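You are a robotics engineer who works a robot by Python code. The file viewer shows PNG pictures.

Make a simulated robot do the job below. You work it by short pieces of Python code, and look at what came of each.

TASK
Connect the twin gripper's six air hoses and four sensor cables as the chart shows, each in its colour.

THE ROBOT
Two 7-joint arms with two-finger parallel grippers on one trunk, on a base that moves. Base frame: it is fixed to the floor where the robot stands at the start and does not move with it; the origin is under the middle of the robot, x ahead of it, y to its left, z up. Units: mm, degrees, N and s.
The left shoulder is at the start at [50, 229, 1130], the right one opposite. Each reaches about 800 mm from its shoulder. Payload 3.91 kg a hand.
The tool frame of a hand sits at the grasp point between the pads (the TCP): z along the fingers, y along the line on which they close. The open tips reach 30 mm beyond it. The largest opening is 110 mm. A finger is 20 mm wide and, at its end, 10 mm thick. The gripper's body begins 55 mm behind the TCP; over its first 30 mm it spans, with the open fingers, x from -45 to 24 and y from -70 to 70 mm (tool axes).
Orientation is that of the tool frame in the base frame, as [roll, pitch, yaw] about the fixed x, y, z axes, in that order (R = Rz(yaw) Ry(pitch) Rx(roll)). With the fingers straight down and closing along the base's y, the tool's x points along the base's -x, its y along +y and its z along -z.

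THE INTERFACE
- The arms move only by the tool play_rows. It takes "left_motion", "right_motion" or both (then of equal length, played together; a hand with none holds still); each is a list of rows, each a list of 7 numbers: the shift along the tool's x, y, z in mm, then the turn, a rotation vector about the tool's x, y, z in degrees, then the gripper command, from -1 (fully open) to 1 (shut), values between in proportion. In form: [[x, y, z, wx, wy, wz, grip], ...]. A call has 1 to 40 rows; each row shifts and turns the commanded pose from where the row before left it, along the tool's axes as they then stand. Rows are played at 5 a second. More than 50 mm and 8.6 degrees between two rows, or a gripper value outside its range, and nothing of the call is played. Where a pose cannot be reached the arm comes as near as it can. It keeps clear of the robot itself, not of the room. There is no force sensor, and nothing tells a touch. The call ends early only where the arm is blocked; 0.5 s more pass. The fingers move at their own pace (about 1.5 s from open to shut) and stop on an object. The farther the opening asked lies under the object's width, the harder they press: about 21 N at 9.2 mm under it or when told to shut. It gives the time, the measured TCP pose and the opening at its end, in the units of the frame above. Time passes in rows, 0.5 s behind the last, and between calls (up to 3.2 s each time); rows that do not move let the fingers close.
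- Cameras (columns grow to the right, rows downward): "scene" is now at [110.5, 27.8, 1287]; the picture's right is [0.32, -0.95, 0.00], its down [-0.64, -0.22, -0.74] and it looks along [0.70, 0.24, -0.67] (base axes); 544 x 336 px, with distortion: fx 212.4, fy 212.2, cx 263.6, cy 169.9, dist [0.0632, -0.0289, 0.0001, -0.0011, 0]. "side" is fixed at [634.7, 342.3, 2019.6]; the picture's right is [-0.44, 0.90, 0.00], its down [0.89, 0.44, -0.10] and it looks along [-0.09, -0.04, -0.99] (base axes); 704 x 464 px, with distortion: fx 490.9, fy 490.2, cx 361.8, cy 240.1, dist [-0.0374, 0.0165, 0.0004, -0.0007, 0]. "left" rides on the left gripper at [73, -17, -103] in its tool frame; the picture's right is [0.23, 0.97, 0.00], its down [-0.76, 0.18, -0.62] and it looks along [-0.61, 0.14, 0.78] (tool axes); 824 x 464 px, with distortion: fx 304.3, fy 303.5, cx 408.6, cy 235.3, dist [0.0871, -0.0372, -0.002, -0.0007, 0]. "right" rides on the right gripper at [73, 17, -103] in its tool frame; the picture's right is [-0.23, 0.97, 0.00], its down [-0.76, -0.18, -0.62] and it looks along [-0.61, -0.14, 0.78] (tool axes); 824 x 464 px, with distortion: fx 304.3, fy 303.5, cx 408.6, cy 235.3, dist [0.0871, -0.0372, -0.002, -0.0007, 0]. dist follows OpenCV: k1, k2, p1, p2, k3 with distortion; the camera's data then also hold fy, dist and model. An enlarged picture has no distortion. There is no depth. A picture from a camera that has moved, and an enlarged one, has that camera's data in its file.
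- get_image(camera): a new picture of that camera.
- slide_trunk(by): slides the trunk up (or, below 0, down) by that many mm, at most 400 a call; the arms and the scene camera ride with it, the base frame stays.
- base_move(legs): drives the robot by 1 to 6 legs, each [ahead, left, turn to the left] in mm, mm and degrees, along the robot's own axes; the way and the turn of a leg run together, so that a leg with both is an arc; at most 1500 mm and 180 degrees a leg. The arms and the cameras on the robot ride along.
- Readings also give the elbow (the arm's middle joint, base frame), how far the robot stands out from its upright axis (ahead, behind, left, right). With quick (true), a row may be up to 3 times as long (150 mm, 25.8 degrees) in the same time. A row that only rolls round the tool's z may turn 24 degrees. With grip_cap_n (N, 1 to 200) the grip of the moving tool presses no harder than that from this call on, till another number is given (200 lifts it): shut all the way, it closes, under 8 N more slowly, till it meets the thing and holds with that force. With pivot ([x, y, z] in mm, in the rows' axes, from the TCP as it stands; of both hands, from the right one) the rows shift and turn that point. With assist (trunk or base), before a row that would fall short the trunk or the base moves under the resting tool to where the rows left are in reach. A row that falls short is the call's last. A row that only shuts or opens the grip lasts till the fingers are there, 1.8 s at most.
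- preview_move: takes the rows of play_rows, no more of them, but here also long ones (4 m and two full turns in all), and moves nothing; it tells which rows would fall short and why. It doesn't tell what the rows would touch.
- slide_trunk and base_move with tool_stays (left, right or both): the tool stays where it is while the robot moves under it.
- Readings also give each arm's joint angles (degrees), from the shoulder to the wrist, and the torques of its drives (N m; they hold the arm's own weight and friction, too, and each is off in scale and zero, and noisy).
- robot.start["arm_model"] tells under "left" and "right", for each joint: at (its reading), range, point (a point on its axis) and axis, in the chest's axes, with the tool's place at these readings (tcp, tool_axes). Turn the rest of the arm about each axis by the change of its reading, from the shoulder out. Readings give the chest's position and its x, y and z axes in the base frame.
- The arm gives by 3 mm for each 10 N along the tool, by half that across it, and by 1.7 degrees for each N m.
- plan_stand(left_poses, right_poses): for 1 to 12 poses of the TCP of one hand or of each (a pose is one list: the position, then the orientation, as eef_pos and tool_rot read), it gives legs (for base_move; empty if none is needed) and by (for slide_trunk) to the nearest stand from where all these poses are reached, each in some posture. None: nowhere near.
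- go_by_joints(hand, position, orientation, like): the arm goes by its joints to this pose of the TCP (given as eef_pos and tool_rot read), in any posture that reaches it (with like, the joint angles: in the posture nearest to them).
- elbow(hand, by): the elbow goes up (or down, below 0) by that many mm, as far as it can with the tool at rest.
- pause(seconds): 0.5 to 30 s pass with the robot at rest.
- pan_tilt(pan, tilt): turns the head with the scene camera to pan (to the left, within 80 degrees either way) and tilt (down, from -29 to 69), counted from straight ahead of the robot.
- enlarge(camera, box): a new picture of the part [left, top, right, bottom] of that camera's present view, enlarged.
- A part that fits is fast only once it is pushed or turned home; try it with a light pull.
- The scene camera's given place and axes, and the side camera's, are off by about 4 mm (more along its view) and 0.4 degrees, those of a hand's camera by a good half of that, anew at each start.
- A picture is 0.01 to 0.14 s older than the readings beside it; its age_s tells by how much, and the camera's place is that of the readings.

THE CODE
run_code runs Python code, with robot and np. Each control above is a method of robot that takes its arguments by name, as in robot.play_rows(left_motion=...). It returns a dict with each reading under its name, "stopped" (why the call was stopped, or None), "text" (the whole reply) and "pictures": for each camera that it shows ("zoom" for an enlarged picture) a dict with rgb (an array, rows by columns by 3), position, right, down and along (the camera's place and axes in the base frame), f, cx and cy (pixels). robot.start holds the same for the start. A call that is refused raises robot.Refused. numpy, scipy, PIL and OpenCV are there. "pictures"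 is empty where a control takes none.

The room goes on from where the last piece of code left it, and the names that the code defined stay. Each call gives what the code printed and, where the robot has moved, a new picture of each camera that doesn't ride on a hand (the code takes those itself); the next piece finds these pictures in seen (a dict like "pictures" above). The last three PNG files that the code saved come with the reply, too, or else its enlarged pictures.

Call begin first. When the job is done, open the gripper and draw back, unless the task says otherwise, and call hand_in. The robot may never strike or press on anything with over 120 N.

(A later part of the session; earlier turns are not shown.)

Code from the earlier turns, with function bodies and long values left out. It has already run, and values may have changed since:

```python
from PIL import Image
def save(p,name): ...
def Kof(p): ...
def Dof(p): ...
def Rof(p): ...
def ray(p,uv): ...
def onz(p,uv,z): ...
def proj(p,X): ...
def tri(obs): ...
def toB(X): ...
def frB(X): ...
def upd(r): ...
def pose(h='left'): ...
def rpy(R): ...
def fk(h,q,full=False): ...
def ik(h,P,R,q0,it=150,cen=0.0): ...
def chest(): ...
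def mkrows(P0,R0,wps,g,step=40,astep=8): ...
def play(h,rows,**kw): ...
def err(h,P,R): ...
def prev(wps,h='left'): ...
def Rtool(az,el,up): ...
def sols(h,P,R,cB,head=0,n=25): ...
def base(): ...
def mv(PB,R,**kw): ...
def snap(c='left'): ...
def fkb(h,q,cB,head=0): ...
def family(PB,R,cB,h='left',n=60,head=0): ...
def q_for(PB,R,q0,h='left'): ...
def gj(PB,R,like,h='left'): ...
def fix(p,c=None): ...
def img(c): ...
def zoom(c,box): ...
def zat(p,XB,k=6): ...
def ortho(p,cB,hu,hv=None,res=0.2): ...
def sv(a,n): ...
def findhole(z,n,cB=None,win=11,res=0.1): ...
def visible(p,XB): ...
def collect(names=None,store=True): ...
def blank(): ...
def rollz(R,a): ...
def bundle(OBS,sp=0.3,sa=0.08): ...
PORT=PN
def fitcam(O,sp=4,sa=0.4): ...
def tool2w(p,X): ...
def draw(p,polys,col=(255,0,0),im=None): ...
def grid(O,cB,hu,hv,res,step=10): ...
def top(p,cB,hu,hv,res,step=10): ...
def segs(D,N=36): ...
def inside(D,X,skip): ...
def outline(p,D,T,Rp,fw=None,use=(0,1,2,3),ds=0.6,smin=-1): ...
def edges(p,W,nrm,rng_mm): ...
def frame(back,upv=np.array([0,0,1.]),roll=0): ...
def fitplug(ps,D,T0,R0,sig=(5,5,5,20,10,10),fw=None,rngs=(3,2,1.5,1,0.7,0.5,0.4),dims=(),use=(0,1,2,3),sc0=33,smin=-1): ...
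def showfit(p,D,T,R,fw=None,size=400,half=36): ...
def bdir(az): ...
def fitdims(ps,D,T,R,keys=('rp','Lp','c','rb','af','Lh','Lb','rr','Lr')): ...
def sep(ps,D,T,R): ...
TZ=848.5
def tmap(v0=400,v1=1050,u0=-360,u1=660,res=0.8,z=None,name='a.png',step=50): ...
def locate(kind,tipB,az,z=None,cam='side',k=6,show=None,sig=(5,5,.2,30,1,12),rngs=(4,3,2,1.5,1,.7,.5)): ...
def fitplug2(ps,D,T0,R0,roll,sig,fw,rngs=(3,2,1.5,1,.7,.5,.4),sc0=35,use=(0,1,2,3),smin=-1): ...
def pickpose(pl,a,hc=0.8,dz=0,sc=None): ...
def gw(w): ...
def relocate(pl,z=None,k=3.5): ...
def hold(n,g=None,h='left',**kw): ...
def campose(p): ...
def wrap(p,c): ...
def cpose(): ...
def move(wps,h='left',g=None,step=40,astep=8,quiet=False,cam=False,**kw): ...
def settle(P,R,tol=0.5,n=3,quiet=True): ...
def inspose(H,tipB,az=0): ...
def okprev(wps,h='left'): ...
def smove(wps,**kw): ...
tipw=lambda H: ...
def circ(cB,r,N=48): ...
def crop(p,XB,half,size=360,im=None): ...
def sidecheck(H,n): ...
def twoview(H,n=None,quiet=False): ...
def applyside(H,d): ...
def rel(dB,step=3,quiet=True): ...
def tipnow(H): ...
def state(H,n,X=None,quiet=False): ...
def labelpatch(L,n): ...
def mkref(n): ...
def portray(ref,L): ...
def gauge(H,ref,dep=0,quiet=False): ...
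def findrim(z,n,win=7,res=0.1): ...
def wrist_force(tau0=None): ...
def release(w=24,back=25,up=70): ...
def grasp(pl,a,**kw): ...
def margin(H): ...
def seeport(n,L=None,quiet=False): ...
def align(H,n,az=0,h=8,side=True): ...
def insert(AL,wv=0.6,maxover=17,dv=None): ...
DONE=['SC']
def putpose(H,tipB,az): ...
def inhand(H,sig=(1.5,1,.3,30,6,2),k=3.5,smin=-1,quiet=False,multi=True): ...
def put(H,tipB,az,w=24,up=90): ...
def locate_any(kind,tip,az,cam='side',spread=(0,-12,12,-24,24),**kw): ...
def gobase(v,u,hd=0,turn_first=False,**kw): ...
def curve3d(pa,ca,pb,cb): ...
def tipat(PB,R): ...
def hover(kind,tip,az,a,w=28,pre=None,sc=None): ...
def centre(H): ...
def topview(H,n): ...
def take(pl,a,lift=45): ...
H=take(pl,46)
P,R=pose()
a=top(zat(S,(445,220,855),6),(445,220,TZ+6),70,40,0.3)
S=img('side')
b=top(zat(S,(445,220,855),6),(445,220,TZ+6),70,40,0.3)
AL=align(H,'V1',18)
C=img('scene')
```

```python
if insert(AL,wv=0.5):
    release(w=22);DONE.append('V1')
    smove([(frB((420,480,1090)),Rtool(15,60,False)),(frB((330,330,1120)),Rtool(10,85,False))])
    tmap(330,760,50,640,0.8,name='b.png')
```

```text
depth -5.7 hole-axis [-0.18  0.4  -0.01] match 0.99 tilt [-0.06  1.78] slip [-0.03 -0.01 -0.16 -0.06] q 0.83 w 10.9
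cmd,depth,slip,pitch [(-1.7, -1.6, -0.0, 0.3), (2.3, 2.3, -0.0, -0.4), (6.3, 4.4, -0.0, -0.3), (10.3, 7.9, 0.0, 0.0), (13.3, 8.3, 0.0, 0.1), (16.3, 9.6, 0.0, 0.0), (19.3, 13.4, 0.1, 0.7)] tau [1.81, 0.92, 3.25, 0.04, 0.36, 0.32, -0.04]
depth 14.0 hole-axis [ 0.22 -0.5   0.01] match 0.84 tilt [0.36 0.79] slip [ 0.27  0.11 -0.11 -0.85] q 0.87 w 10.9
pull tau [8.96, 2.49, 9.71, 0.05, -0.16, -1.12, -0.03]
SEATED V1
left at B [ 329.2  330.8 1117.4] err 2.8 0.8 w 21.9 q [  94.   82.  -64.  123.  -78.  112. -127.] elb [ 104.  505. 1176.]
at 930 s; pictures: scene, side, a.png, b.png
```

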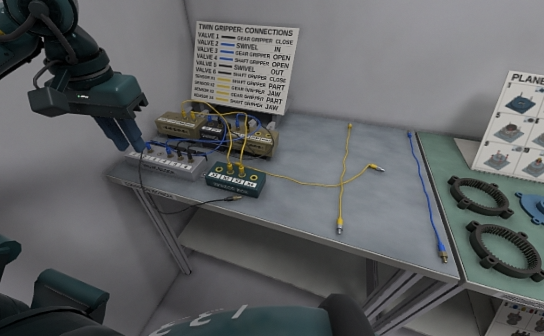

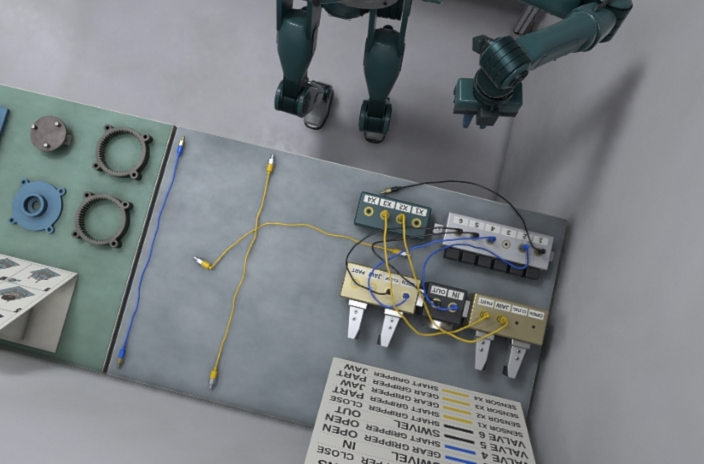

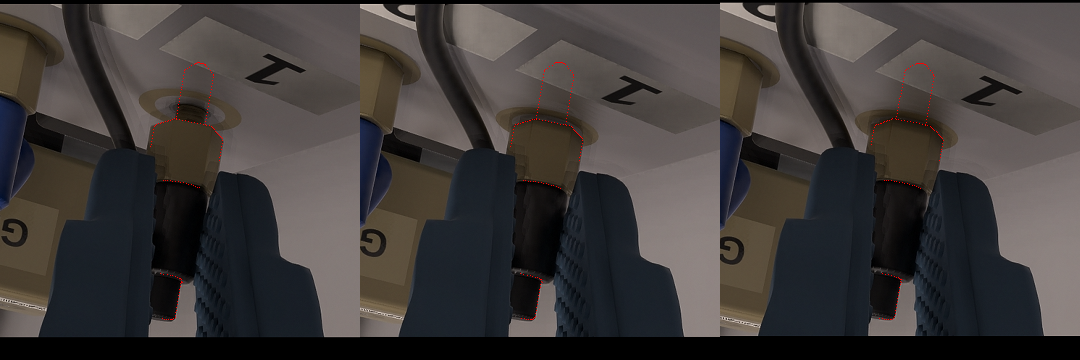

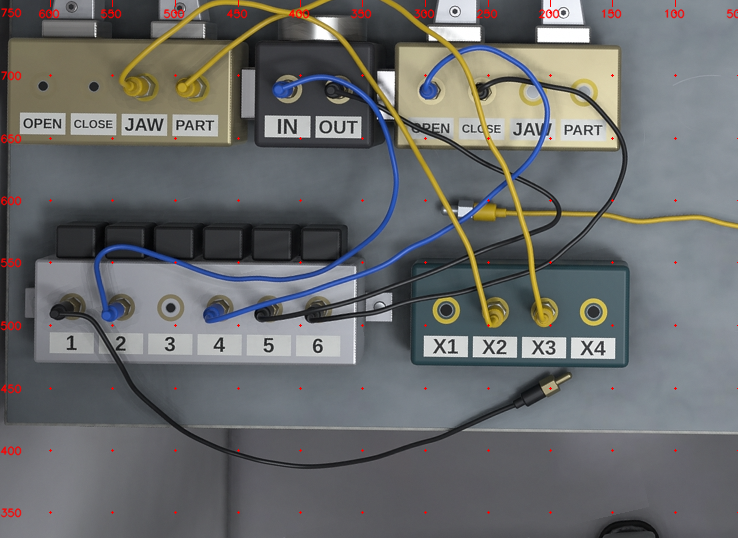

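```python
pl=hover('h',(462,184),-61,38,w=22,pre=[(frB((380,260,1090)),Rtool(-90,88,True))])
C=img('scene');save(zat(C,(450,230,900),4),'b.png')
```

```text
plug tip [461.33 182.94 854.67] az -61.4 q 0.77
left at B [435.4 224.4 897.4] err 4.1 0.8 w 21.9 q [ 51.  77. -74. 108. -59.  32. -60.] elb [ 119.  496. 1115.]
plug tip [463.98 181.41 854.75] az -61.0 pitch 0.1 q 0.72
at 935 s; pictures: scene, side, a.png, b.png
```

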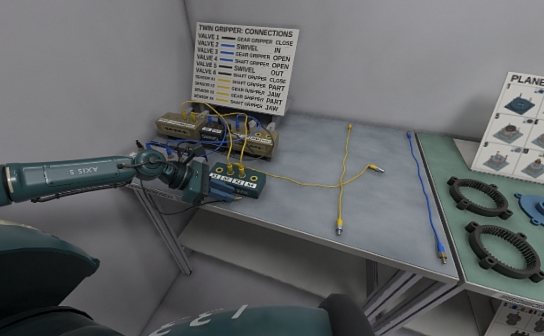

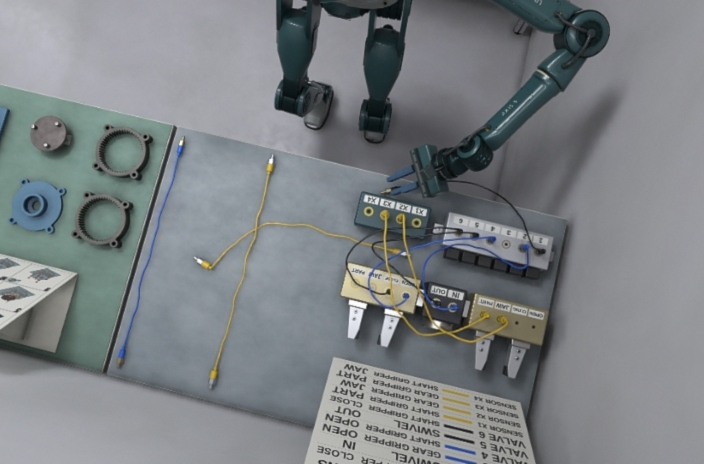

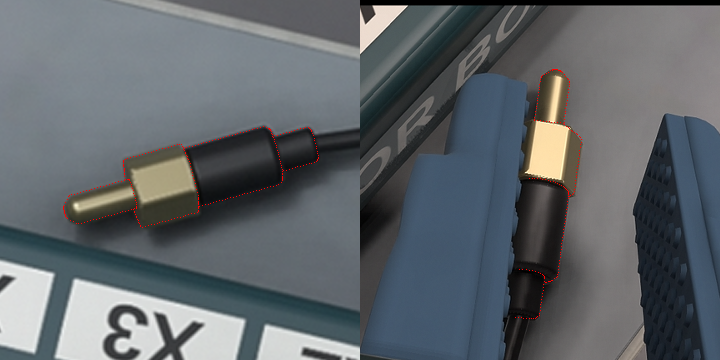

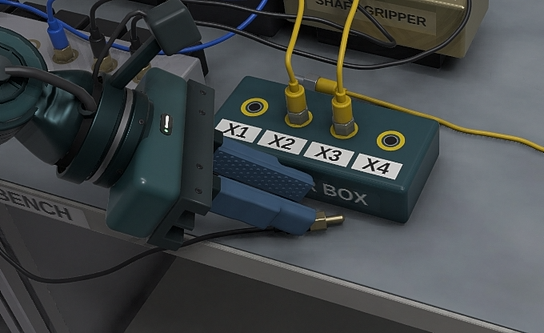

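```python
H=take(pl,38,lift=50);Image.open('a.png').save('c.png')
smove([(frB((420,270,1060)),Rtool(-75,60,True)),(frB((450,350,1200)),Rtool(50,85,False)),inspose(H,(520,450,1220),18)],step=20)
gobase(65,-15,0)
smove([inspose(H,(680,520,1200),18),inspose(H,(700,535,1080),18),inspose(H,PORT['GC']+[0,0,60],18),inspose(H,PORT['GC']+[0,0,22],18)],step=12)
AL=align(H,'GC',18)
C=img('scene');save(zat(C,(600,480,950),3.5),'b.png')
```

```text
plug tip [463.89 182.92 854.76] az -60.9 pitch 0.0 q 0.73
down [ 0.05 -0.43  0.8 ] [-1.89 -0.91  3.3 ]
plug tip [461.65 178.61 854.86] az -65.3 pitch 0.2 q 0.55
width 11.3 in hand tip [14.96  0.73 55.54] axis [0.61 0.07 0.79] corner margin 4.0
in hand: change [ 0.71  0.04 -0.01 -2.33 -1.27 -0.27] q 0.60 tip [13.89  0.88 55.45] axis [0.6  0.08 0.8 ] w 11.0
left at B [ 497.2  444.6 1273. ] err 1.9 0.3 w 11.0 q [ 129.   68.  -92.   82.  -96.   93. -148.] elb [ 152.  479. 1243.]
base [ 62.57 -10.89  -0.1 ] hand [ 568.08  465.29 1271.4 ]
left at B [ 670.1  535.4 1004. ] err 2.1 0.4 w 11.0 q [  96.   66.  -99.   66.  -95.   51. -157.] elb [ 262.  493. 1167.]
in hand: change [-0.17  0.87  0.01  1.92  1.15  2.11] q 0.70 tip [14.56  0.47 55.16] axis [0.61 0.04 0.79] w 11.0
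port GC seen off by [0.06 0.74 0.48] score 0.90
tip rel (hand cam) [-1.47 -1.31  7.51] margin 4.0
top view: tip rel [-3.01 -0.47  7.99] vs kinematics [-1.6  0.1  0. ] q 0.80
at 955 s; pictures: scene, side, c.png, a.png, b.png
```

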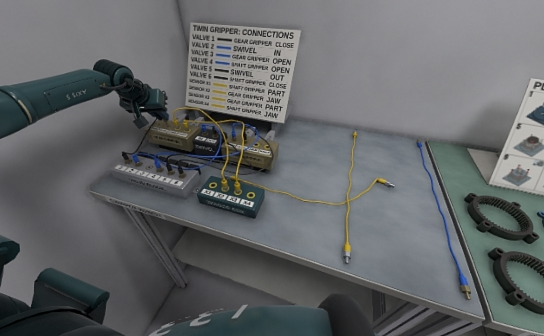

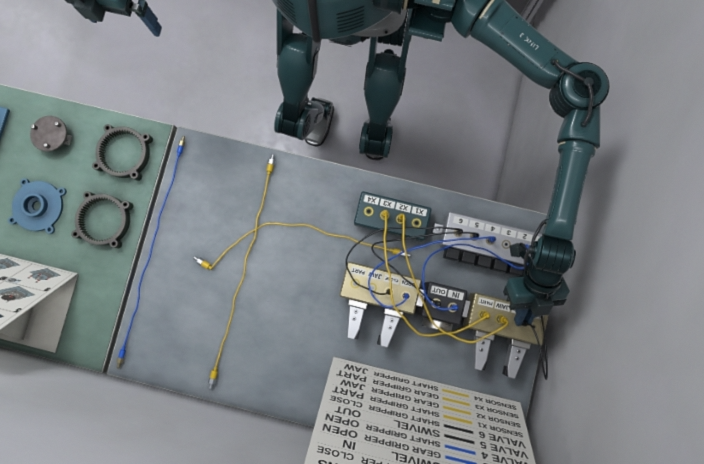

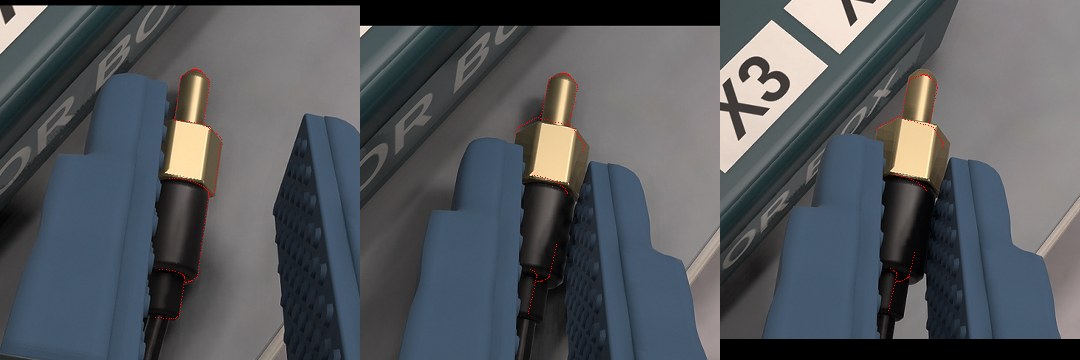

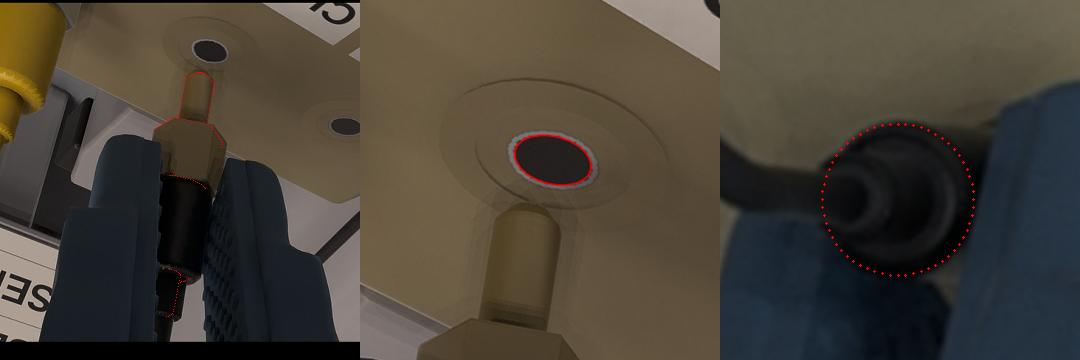

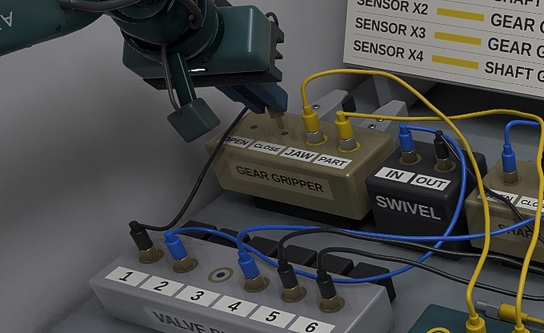

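```python
H=centre(AL['H']);H['T']=np.array([14.9,0,55.3]);H=inhand(H,sig=(1.5,.4,.2,30,2,.7))
AL=align(H,'GC',18)
```

```text
in hand: change [ 0.29  0.07  0.01  0.06  1.76 -0.05] q 0.87 tip [15.57  0.1  54.39] axis [0.64 0.   0.77] w 11.0
in hand: change [ 0.02 -0.01 -0.    0.2   0.29  0.09] q 0.86 tip [15.69  0.03 54.26] axis [ 0.64 -0.    0.77] w 11.0
port GC seen off by [0.21 0.07 0.35] score 0.74
tip rel (hand cam) [ 0.63 -1.06  7.42] margin 4.1
top view: tip rel [-0.56 -1.49  7.76] vs kinematics [-1.4 -0.5  0. ] q 0.78
at 955 s; pictures: scene, side, a.png
```

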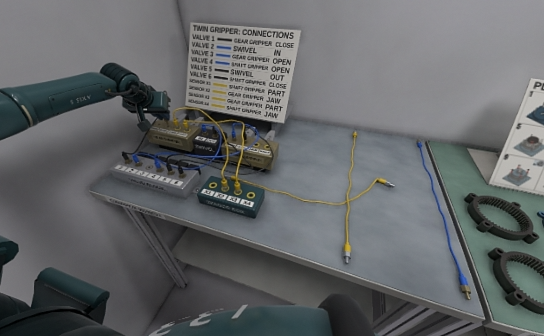

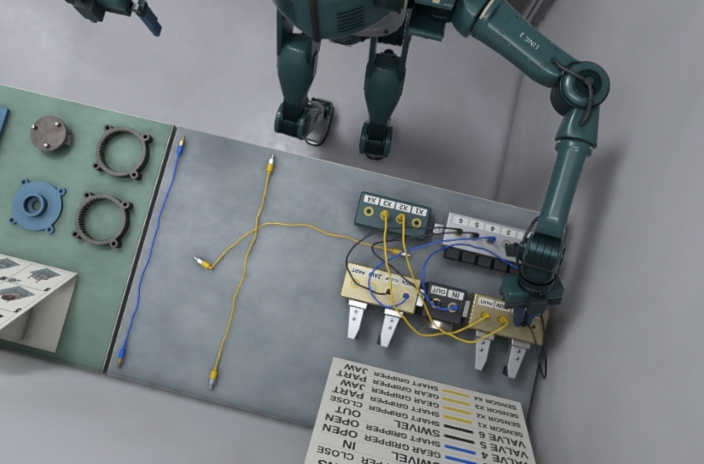

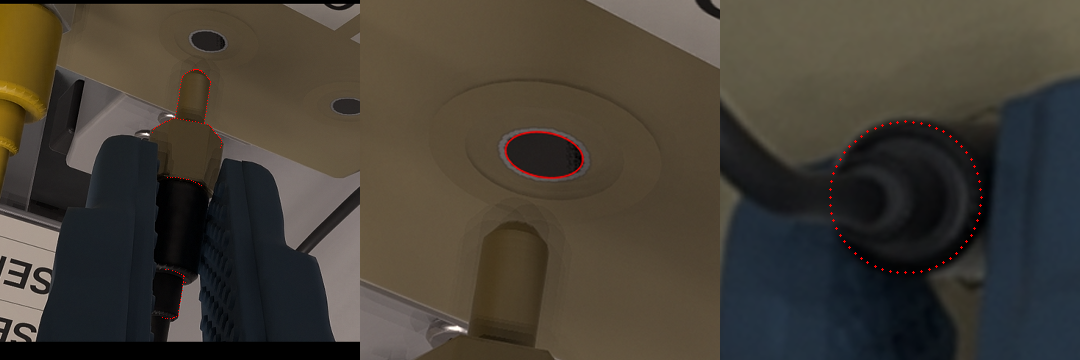

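```python
if insert(AL,wv=0.3):
    release(w=22);DONE.append('GC')
    smove([(frB((540,450,1150)),Rtool(15,70,False)),(frB((420,240,1140)),Rtool(0,85,False))])
    tmap(400,900,50,680,0.8,name='b.png')
    C=img('scene');save(zat(C,(660,540,950),4),'c.png')
```

```text
depth -5.0 hole-axis [-0.04  0.08  0.  ] match 0.98 tilt [ 0.12 -0.26] slip [-0.03  0.01 -0.34 -0.07] q 0.86 w 11.0
cmd,depth,slip,pitch [(-1.0, -1.7, -0.0, 0.3), (3.0, 2.4, -0.0, -0.1), (7.0, 4.8, -0.0, -0.2), (11.0, 7.9, 0.0, -0.2), (14.0, 8.7, 0.0, -0.3), (17.0, 9.5, 0.0, -0.2), (20.0, 10.3, 0.0, -0.2), (23.0, 13.9, 0.5, 0.5)] tau [2.62, -0.63, 1.72, 0.59, 0.63, 1.04, 0.02]
depth 14.1 hole-axis [ 0.01 -0.02 -0.  ] match 0.94 tilt [ 0.07 -0.27] slip [ 0.43  0.    0.02 -0.12] q 0.90 w 11.0
pull tau [12.74, 1.54, 7.92, -1.23, -0.38, -0.01, -0.1]
SEATED GC
left at B [ 420.9  240.6 1138.9] err 1.6 0.2 w 22.4 q [ 119.   63.  -88.  121.  -69.  104. -119.] elb [ 255.  484. 1236.]
at 971 s; pictures: scene, side, a.png, b.png, c.png
```

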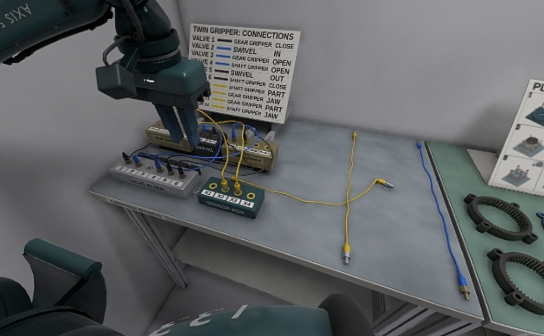

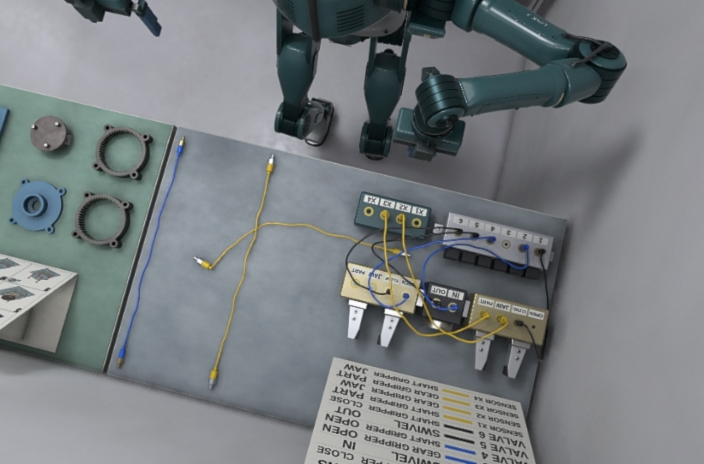

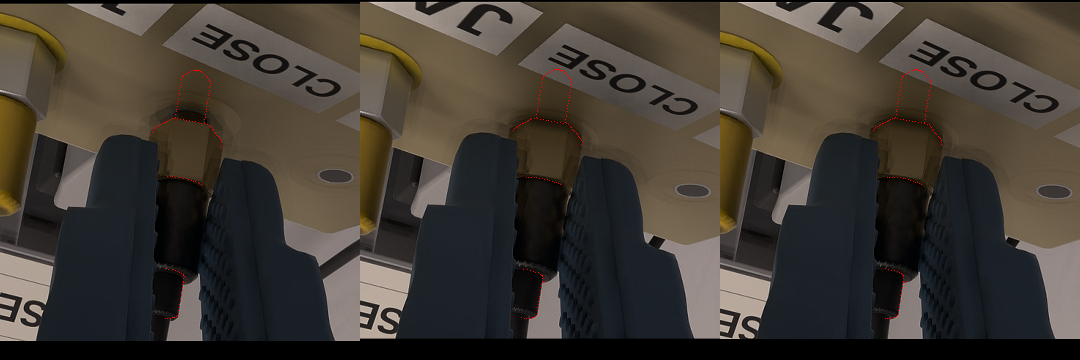

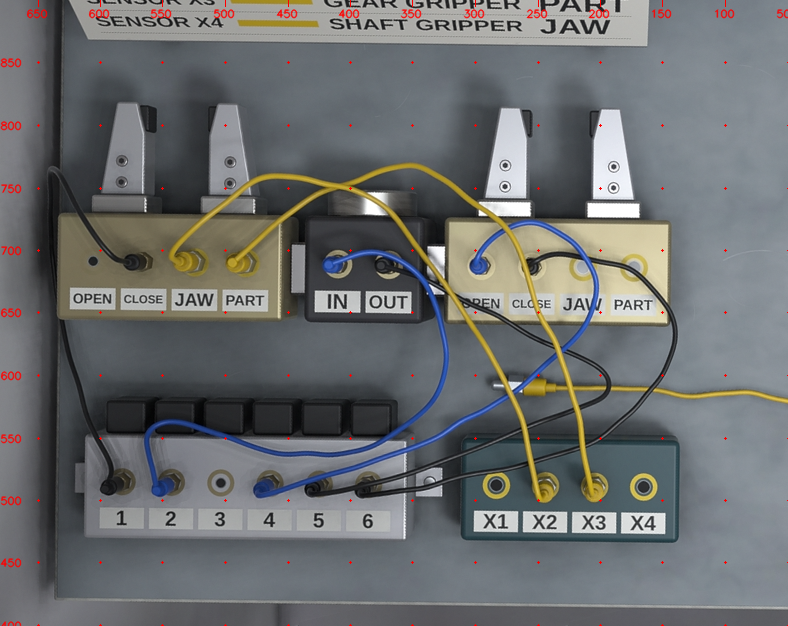

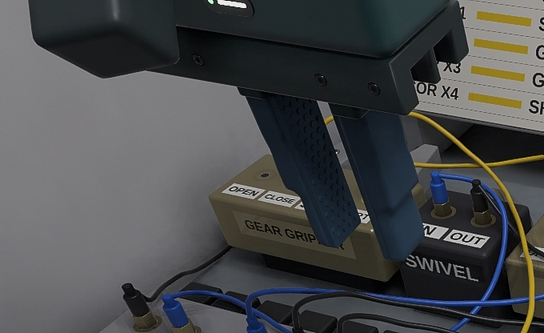

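```python
gobase(95,-260,-30)
smove((frB((470,-120,1110)),Rtool(0,90,False)))
pl=hover('h',(431,-318),180,45,w=26)
assert pl['q']>0.5
H=take(pl,45)
smove([(frB((500,-305,1040)),Rtool(180,55,True)),(frB((540,-290,1150)),Rtool(180,88,True))],step=15)
gobase(50,-370,0,tool_stays='left')
upd(robot.slide_trunk(by=100))
smove([inspose(H,(640,-285,1290),0),inspose(H,(630,-270,1410),0)],step=10)
upd(robot.pause(seconds=1))
```

```text
base [  94.65 -258.61  -29.9 ] hand [ 530.21 -213.5  1141.2 ]
left at B [ 471.  -120.8 1110.6] err 1.4 0.2 w 22.4 q [120.  83. -86. 137. -62. 110. -91.] elb [ 448.  159. 1191.]
plug tip [ 430.55 -316.1   854.37] az 179.7 q 0.73
left at B [ 480.6 -315.1  897.6] err 0.7 0.2 w 26.2 q [  81.   42. -102.   93.  -53.   83. -108.] elb [ 556.  -38. 1124.]
plug tip [ 429.98 -315.59  854.75] az 179.4 pitch 0.1 q 0.74
plug tip [ 430.48 -313.66  854.83] az 179.2 pitch 0.1 q 0.73
down [0.99 0.09 1.46] [ 0.83 -0.69  2.05]
plug tip [ 430.56 -313.19  854.79] az 179.5 pitch 0.1 q 0.73
width 11.1 in hand tip [19.53 -0.26 52.05] axis [ 0.71 -0.01  0.71] corner margin 5.3
in hand: change [ 0.03 -0.01  0.01  0.84  0.33  0.04] q 0.79 tip [19.65 -0.3  51.88] axis [ 0.71 -0.01  0.7 ] w 11.0
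left at B [ 537.5 -289.  1149.8] err 2.7 0.3 w 11.0 q [119.  47. -92. 106. -64. 103. -88.] elb [ 534.    1. 1266.]
base [  52.53 -367.23   -0.5 ] hand [ 536.64 -293.22 1148.4 ]
left at B [ 604.5 -272.5 1462.1] err 3.7 0.3 w 11.0 q [ 131.   21.  -87.   72.  -95.   90. -129.] elb [ 328.  -51. 1455.]
at 1004 s; pictures: scene, side, a.png
```

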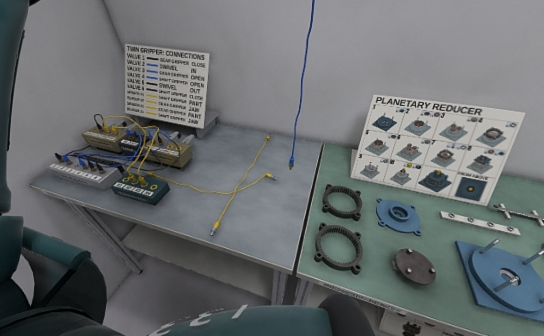

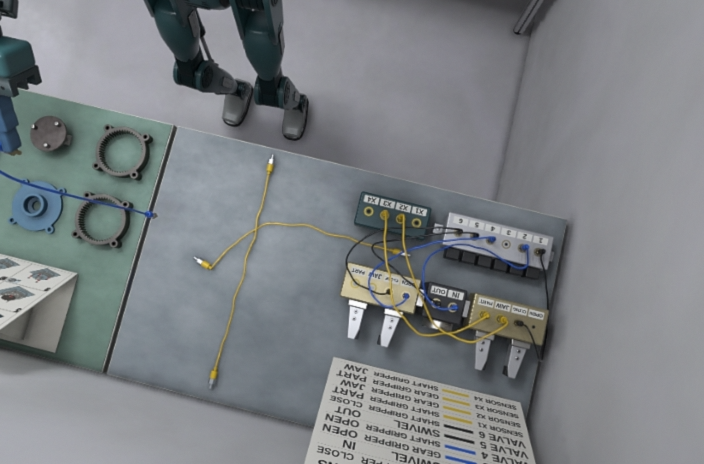

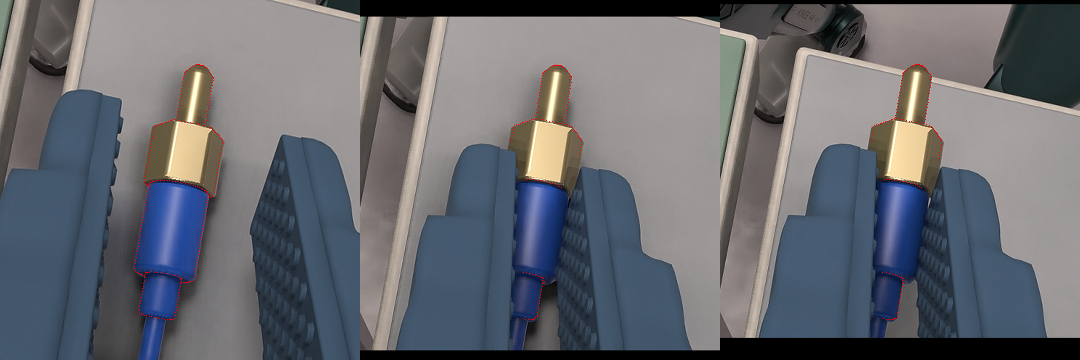

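```python
upd(robot.pause(seconds=2))
S=img('side');C=img('scene');X,e=tri([(S,(152,216)),(C,(291,170))]);print(toB(X),e)
off=toB(X)-tipw(H);print(off)
gobase(-10,-120,0)
tgt=np.array([480,-20,TZ+25])-off
smove([inspose(H,tgt+[0,0,60],0),inspose(H,tgt,0)],step=8)
upd(robot.pause(seconds=4));t=tipw(H)
smove([inspose(H,t+[0,10,-40],0),inspose(H,t+[-10,90,-90],0),inspose(H,(430,230,1130),5)],step=10)
upd(robot.slide_trunk(by=-100,tool_stays='left'))
gobase(-10,-40,0,tool_stays='left')
smove([(frB((380,330,1110)),Rtool(10,65,False))],step=10)
tmap(380,600,-150,400,0.7,name='b.png')
```

```text
[ 643.   -275.42  980.6 ] [6.587437472602653, 6.587437472602629]
[  15.09   -3.46 -430.88]
base [ -13.11 -119.8    -0.8 ] hand [ 543.7   -23.41 1461.6 ]
left at B [ 443.6  -15.7 1353.6] err 2.4 0.3 w 11.0 q [ 129.   35.  -88.  112.  -95.   91. -103.] elb [ 253.  270. 1426.]
left at B [ 408.7  227.5 1180.7] err 1.7 0.5 w 11.0 q [ 112.   90.  -98.  137. -116.   72. -125.] elb [  60.  422. 1258.]
base [ -9.5  -38.45  -0.5 ] hand [ 410.63  226.1  1181.3 ]
left at B [ 378.2  329.3 1109.2] err 2.1 0.1 w 11.0 q [ 117.   86.  -91.  126.  -92.   94. -130.] elb [  84.  496. 1176.]
at 1036 s; pictures: scene, side, b.png
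```

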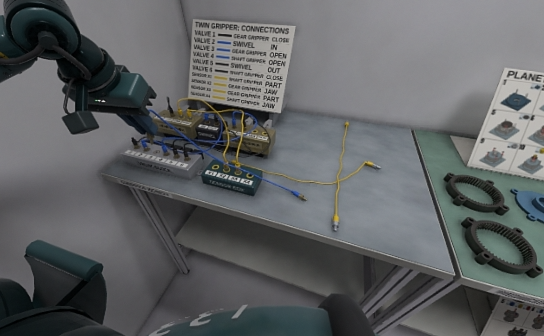

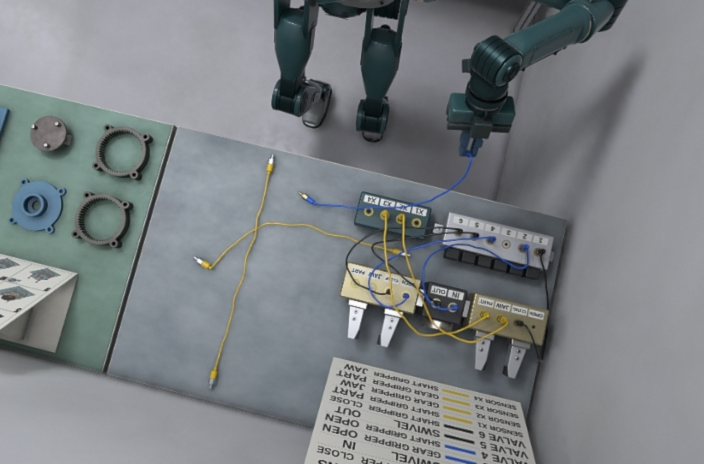

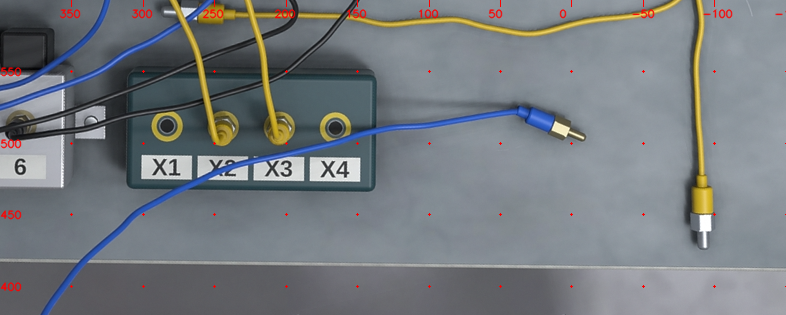

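```python
gobase(-10,-170,0,tool_stays='left')
Rv=Rtool(30,85,False)
smove([(frB((290,310,1080)),Rtool(25,75,False)),(frB((215,300,1060)),Rv),(frB((190,365,1060)),Rv)],step=8)
tmap(380,600,-150,400,0.7,name='b.png')
```

```text
base [  -6.1  -174.48   -0.6 ] hand [ 380.07  331.15 1110.1 ]
left at B [ 189.1  364.8 1060.3] err 1.0 0.3 w 11.0 q [  89.  125.  -72.  121.  -83.  100. -153.] elb [-117.  329. 1173.]
at 1046 s; pictures: scene, side, b.png
```

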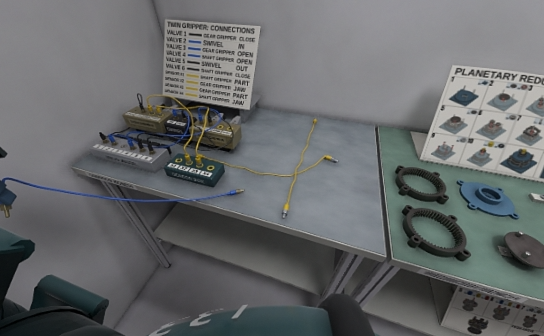

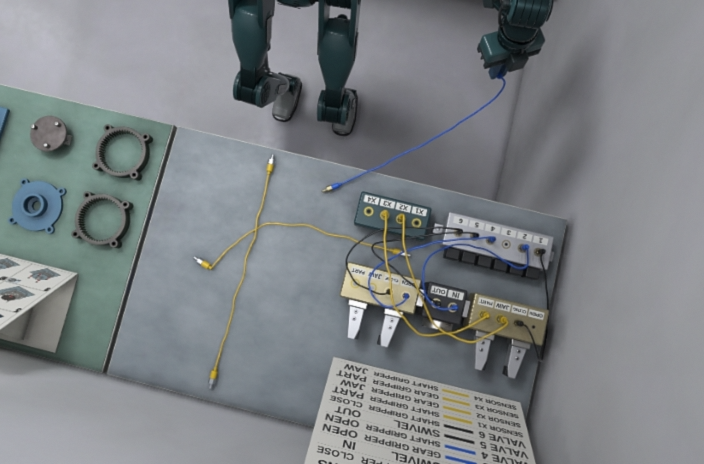

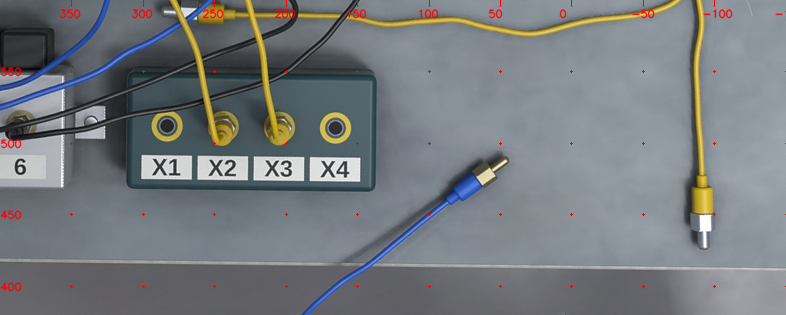

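```python
smove([(frB((330,380,1050)),Rtool(15,60,False))],step=10)
gobase(10,-60,0,tool_stays='left')
smove([inspose(H,(440,470,945),8),inspose(H,PORT['V3']+[-30,-3,30],8),inspose(H,PORT['V3']+[0,0,20],8)],step=10)
AL=align(H,'V3',8)
tmap(350,620,-50,640,0.8,name='b.png')
```

```text
left at B [ 331.1  378.  1050.2] err 2.3 0.4 w 11.0 q [  92.  113.  -80.  116.  -96.   72. -161.] elb [ -58.  349. 1157.]
base [  5.53 -54.43  -0.6 ] hand [ 331.23  377.53 1050.3 ]
left at B [496.7 487.1 963.5] err 2.7 0.2 w 11.0 q [  83.   93.  -93.   99. -110.   37. -155.] elb [  71.  484. 1150.]
in hand: change [ 0.03 -0.04  0.    0.4   0.27 -0.06] q 0.81 tip [19.75 -0.31 51.74] axis [ 0.71 -0.01  0.7 ] w 11.0
port V3 seen off by [ 1.06 -1.02  1.44] score 0.68
tip rel (hand cam) [-0.39 -0.42  7.11] margin 5.3
top view: tip rel [-0.82 -0.74  8.55] vs kinematics [-1.5  0.7  0. ] q 0.81
at 1059 s; pictures: scene, side, a.png, b.png
```

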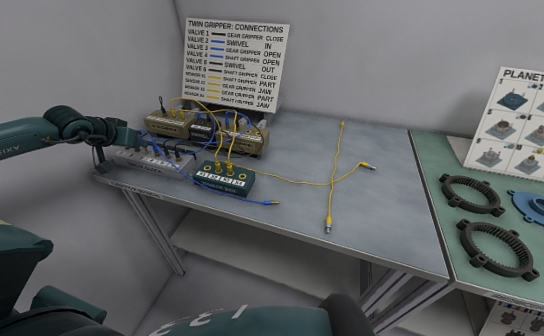

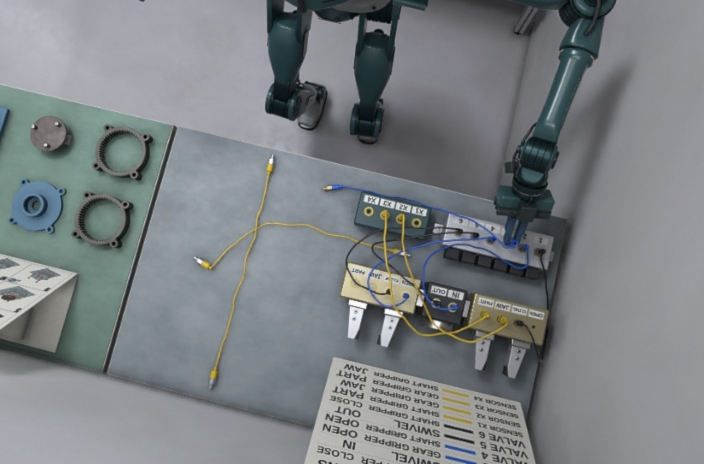

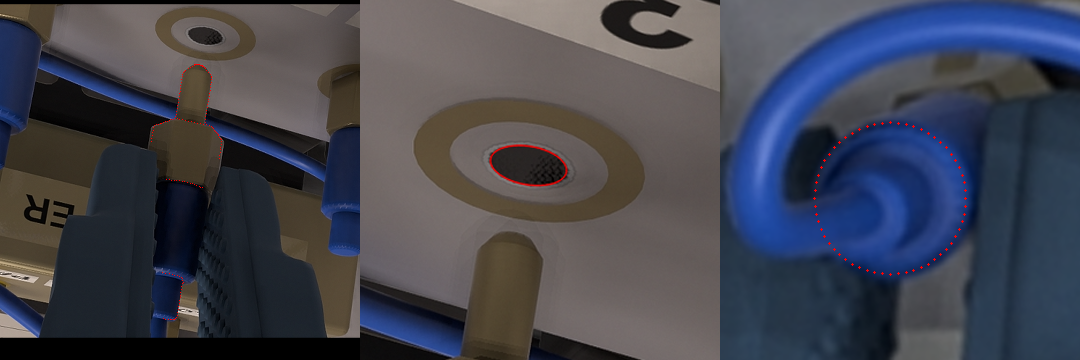

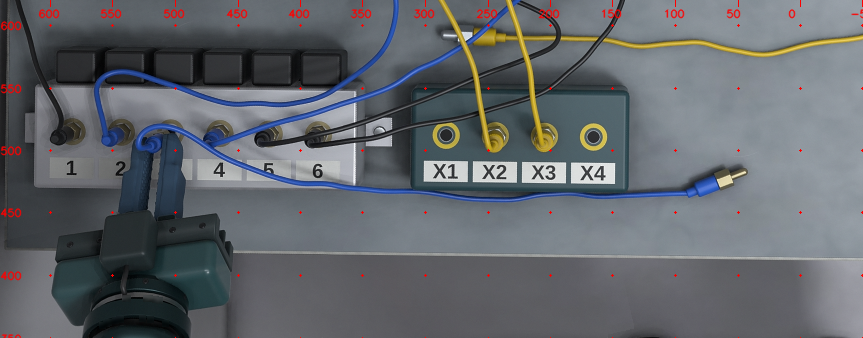

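```python
if insert(AL,wv=0.5):
    release(w=22);DONE.append('V3')
    smove([(frB((410,420,1090)),Rtool(10,60,False)),(frB((330,300,1120)),Rtool(10,85,False))])
    tmap(350,620,-50,640,0.8,name='b.png')
```

```text
depth -3.6 hole-axis [ 0.04 -0.15 -0.  ] match 0.99 tilt [ 0.14 -0.07] slip [-0.01  0.03 -0.26 -0.  ] q 0.81 w 11.0
cmd,depth,slip,pitch [(0.4, -1.0, -0.0, 0.1), (4.4, 2.6, 0.0, -0.2), (8.4, 4.5, 0.1, 0.2), (11.4, 7.7, 0.2, 1.0), (14.4, 8.3, 0.2, 0.9), (17.4, 9.3, 0.2, 0.9), (20.4, 10.3, 0.2, 0.8), (23.4, 14.1, 0.3, 0.3)] tau [-0.66, 2.13, 1.49, -0.53, 0.2, 1.11, 0.02]
depth 14.2 hole-axis [ 0.08 -0.29 -0.  ] match 0.91 tilt [ 0.15 -0.17] slip [ 0.26  0.07  0.27 -0.36] q 0.89 w 11.0
pull tau [6.26, 5.92, 8.53, -0.94, -0.44, -0.47, -0.08]
SEATED V3
left at B [ 330.2  299.4 1118.5] err 1.6 0.2 w 21.9 q [  92.   83.  -60.  125.  -75.  113. -125.] elb [ 116.  478. 1172.]
at 1074 s; pictures: scene, side, a.png, b.png
```

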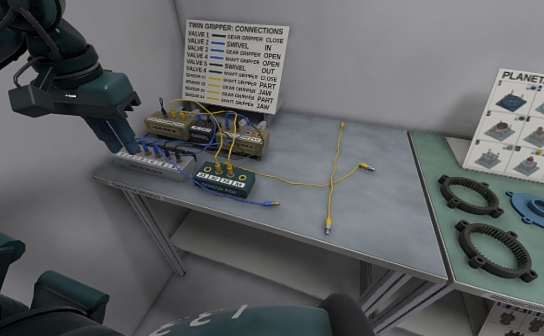

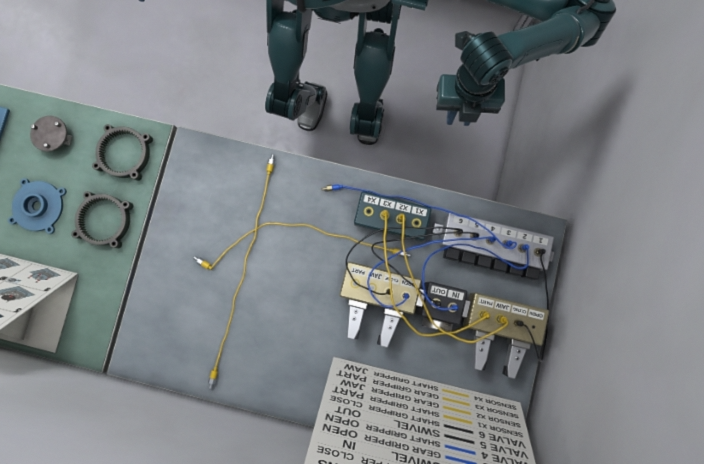

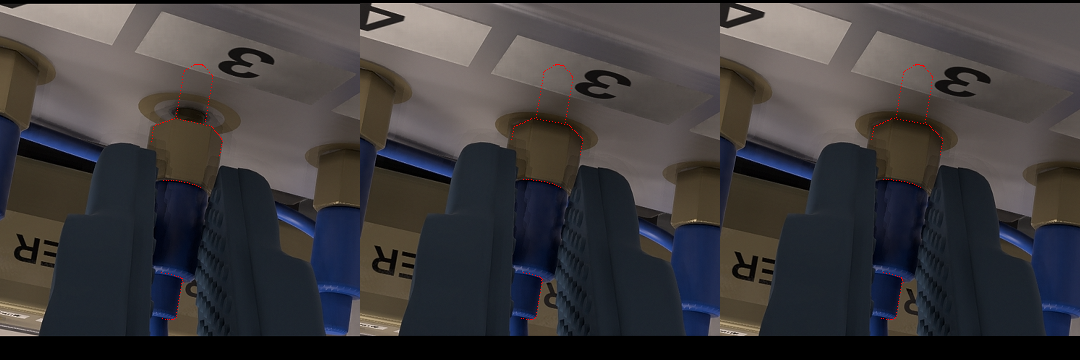

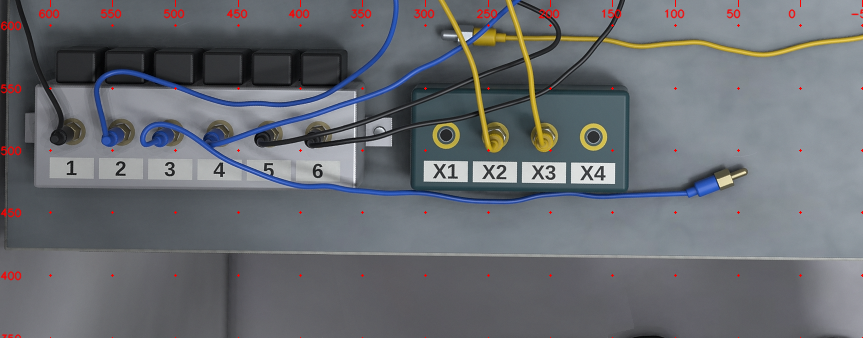

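```python
pl=hover('h',(485,43),-68,58,w=26,pre=[(frB((400,150,1090)),Rtool(-90,88,True))])
assert pl['q']>0.5
H=take(pl,58,lift=15)
put(H,(480,78),-38,w=24,up=30)
pl=locate_any('h',(480,78),-38,cam='left',k=3.5)
P,R=pickpose(pl,38,dz=20,sc=35.5);smove((P,R),step=10,astep=6)
pl=relocate(pl);sv(pl['im'],'a.png')
C=img('scene');save(zat(C,(450,130,900),4),'b.png')
```

```text
plug tip [484.12  42.32 854.54] az -69.1 q 0.74
left at B [468.9  85.3 901.3] err 2.1 0.4 w 25.9 q [ 70.  55. -82. 110. -95.  55. -18.] elb [ 245.  415. 1088.]
plug tip [485.3   43.04 854.75] az -68.9 pitch 0.0 q 0.81
plug tip [485.63  43.33 854.87] az -69.0 pitch 0.1 q 0.73
down [-1.48 -0.53  1.61] [ 0.3  -1.3   2.68]
plug tip [483.76  41.08 854.78] az -69.1 pitch 0.0 q 0.67
width 11.4 in hand tip [25.18  0.12 47.21] axis [0.85 0.   0.53] corner margin 4.2
in hand: change [ 0.3  -0.07  0.04 -4.12  2.18  0.06] q 0.86 tip [25.63  0.02 45.88] axis [0.87 0.   0.5 ] w 11.3
left at B [443.4 105.9 882.2] err 1.1 0.2 w 11.3 q [  64.   59.  -82.  123. -124.   58.   31.] elb [ 221.  424. 1079.]
plug tip [480.35  79.28 854.68] az -38.0 q 0.75
left at B [439.1 109.9 895.7] err 0.7 0.4 w 23.4 q [  51.   68.  -78.  129. -151.   35.   44.] elb [ 167.  453. 1078.]
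plug tip [480.08  78.24 854.86] az -38.0 pitch 0.2 q 0.68
at 1087 s; pictures: scene, side, a.png, b.png
```

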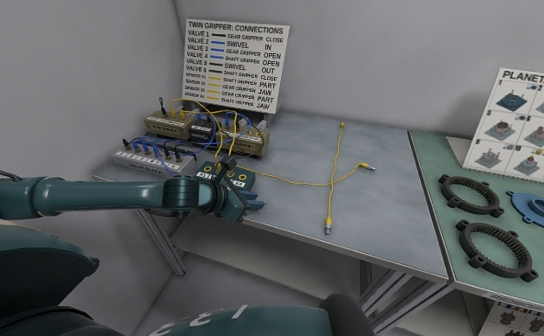

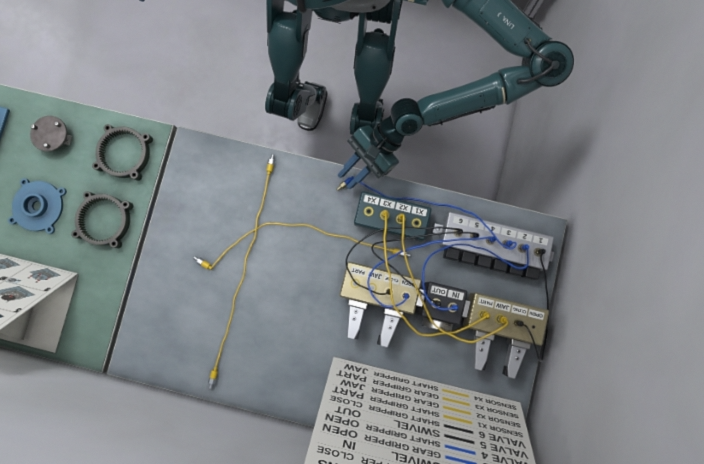

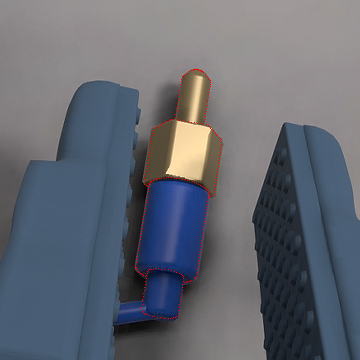

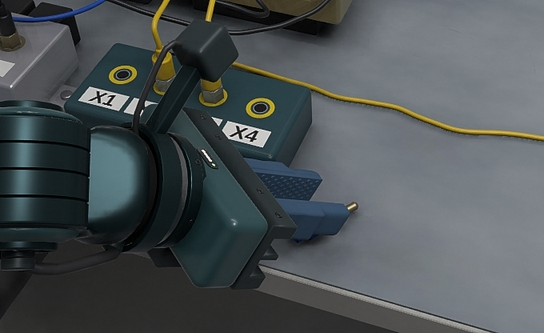

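```python
H=take(pl,38,lift=50);Image.open('a.png').save('c.png')
smove([(frB((430,200,1050)),Rtool(-60,62,True)),(frB((450,300,1190)),Rtool(60,85,False)),inspose(H,(520,420,1220),25)],step=20)
gobase(70,-20,0)
smove([inspose(H,(660,530,1180),30),inspose(H,(685,565,1070),30),inspose(H,PORT['GO']+[0,0,60],30)],step=12)
C=img('scene');save(zat(C,(640,540,1000),3.5),'b.png');S=img('side');save(zat(S,(660,570,1000),4),'a.png')
```

```text
plug tip [480.82  78.8  855.01] az -37.9 pitch 0.2 q 0.64
down [0.31 0.45 1.98] [-0.99  0.6   1.36]
plug tip [480.75  79.04 854.87] az -37.8 pitch 0.0 q 0.77
width 11.1 in hand tip [15.45 -0.28 53.63] axis [ 0.62 -0.01  0.79] corner margin 5.5
in hand: change [-0.01 -0.05  0.   -3.95  0.05 -0.13] q 0.80 tip [15.49 -0.24 53.62] axis [ 0.62 -0.    0.79] w 11.1
left at B [ 502.   413.1 1272.4] err 2.2 0.3 w 11.1 q [ 135.   67.  -99.   88. -101.   96. -140.] elb [ 166.  450. 1251.]
base [ 72.66 -23.44  -0.6 ] hand [ 564.46  446.93 1272.4 ]
left at B [ 674.4  568.  1039.7] err 1.1 0.2 w 11.1 q [ 104.   65. -105.   63. -104.   57. -146.] elb [ 274.  476. 1189.]
at 1104 s; pictures: scene, side, c.png, b.png, a.png
```

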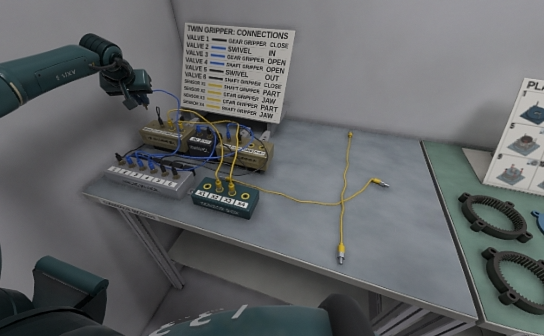

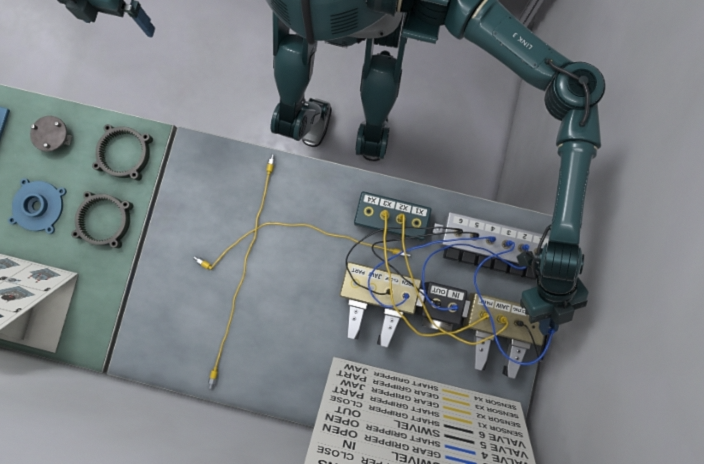

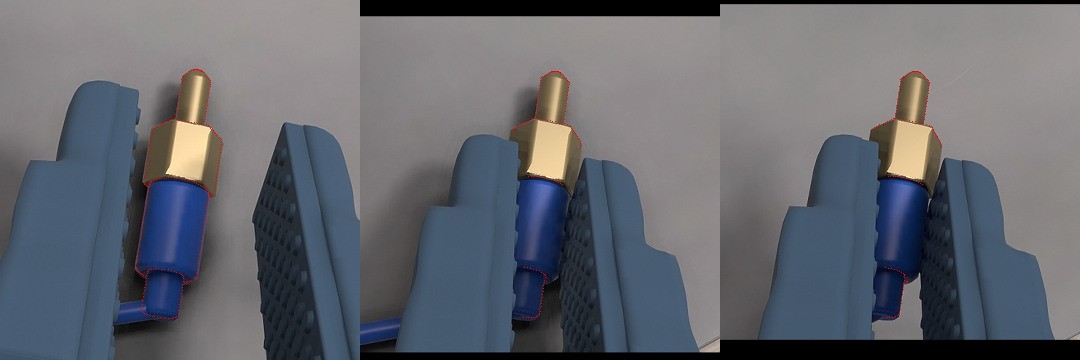

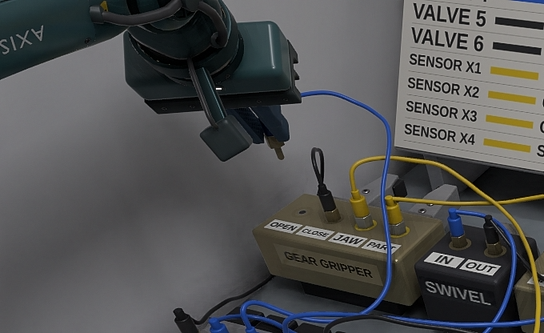

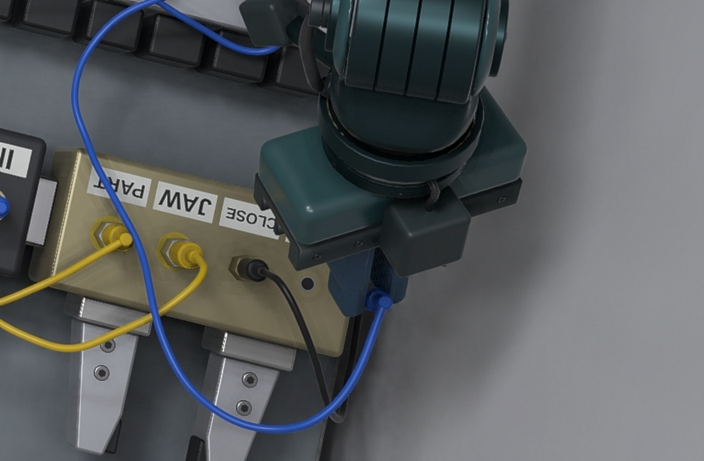

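```python
smove(inspose(H,PORT['GO']+[0,0,22],30),step=8)
AL=align(H,'GO',30)
C=img('scene');save(zat(C,(680,560,980),5),'b.png')
```

```text
left at B [ 674.3  568.1 1002.2] err 0.7 0.2 w 11.1 q [  99.   65. -106.   63. -104.   52. -144.] elb [ 275.  478. 1179.]
in hand: change [ 0.21 -0.03  0.01  0.67  0.43 -0.02] q 0.86 tip [15.57 -0.26 53.29] axis [ 0.62 -0.    0.78] w 11.1
port GO seen off by [-0.1   0.18  0.04] score 0.62
tip rel (hand cam) [-0.09  0.4   8.26] margin 5.5
top view: tip rel [1.21 1.78 8.3 ] vs kinematics [1.4 1.2 0. ] q 0.72
at 1106 s; pictures: scene, side, a.png, b.png
```

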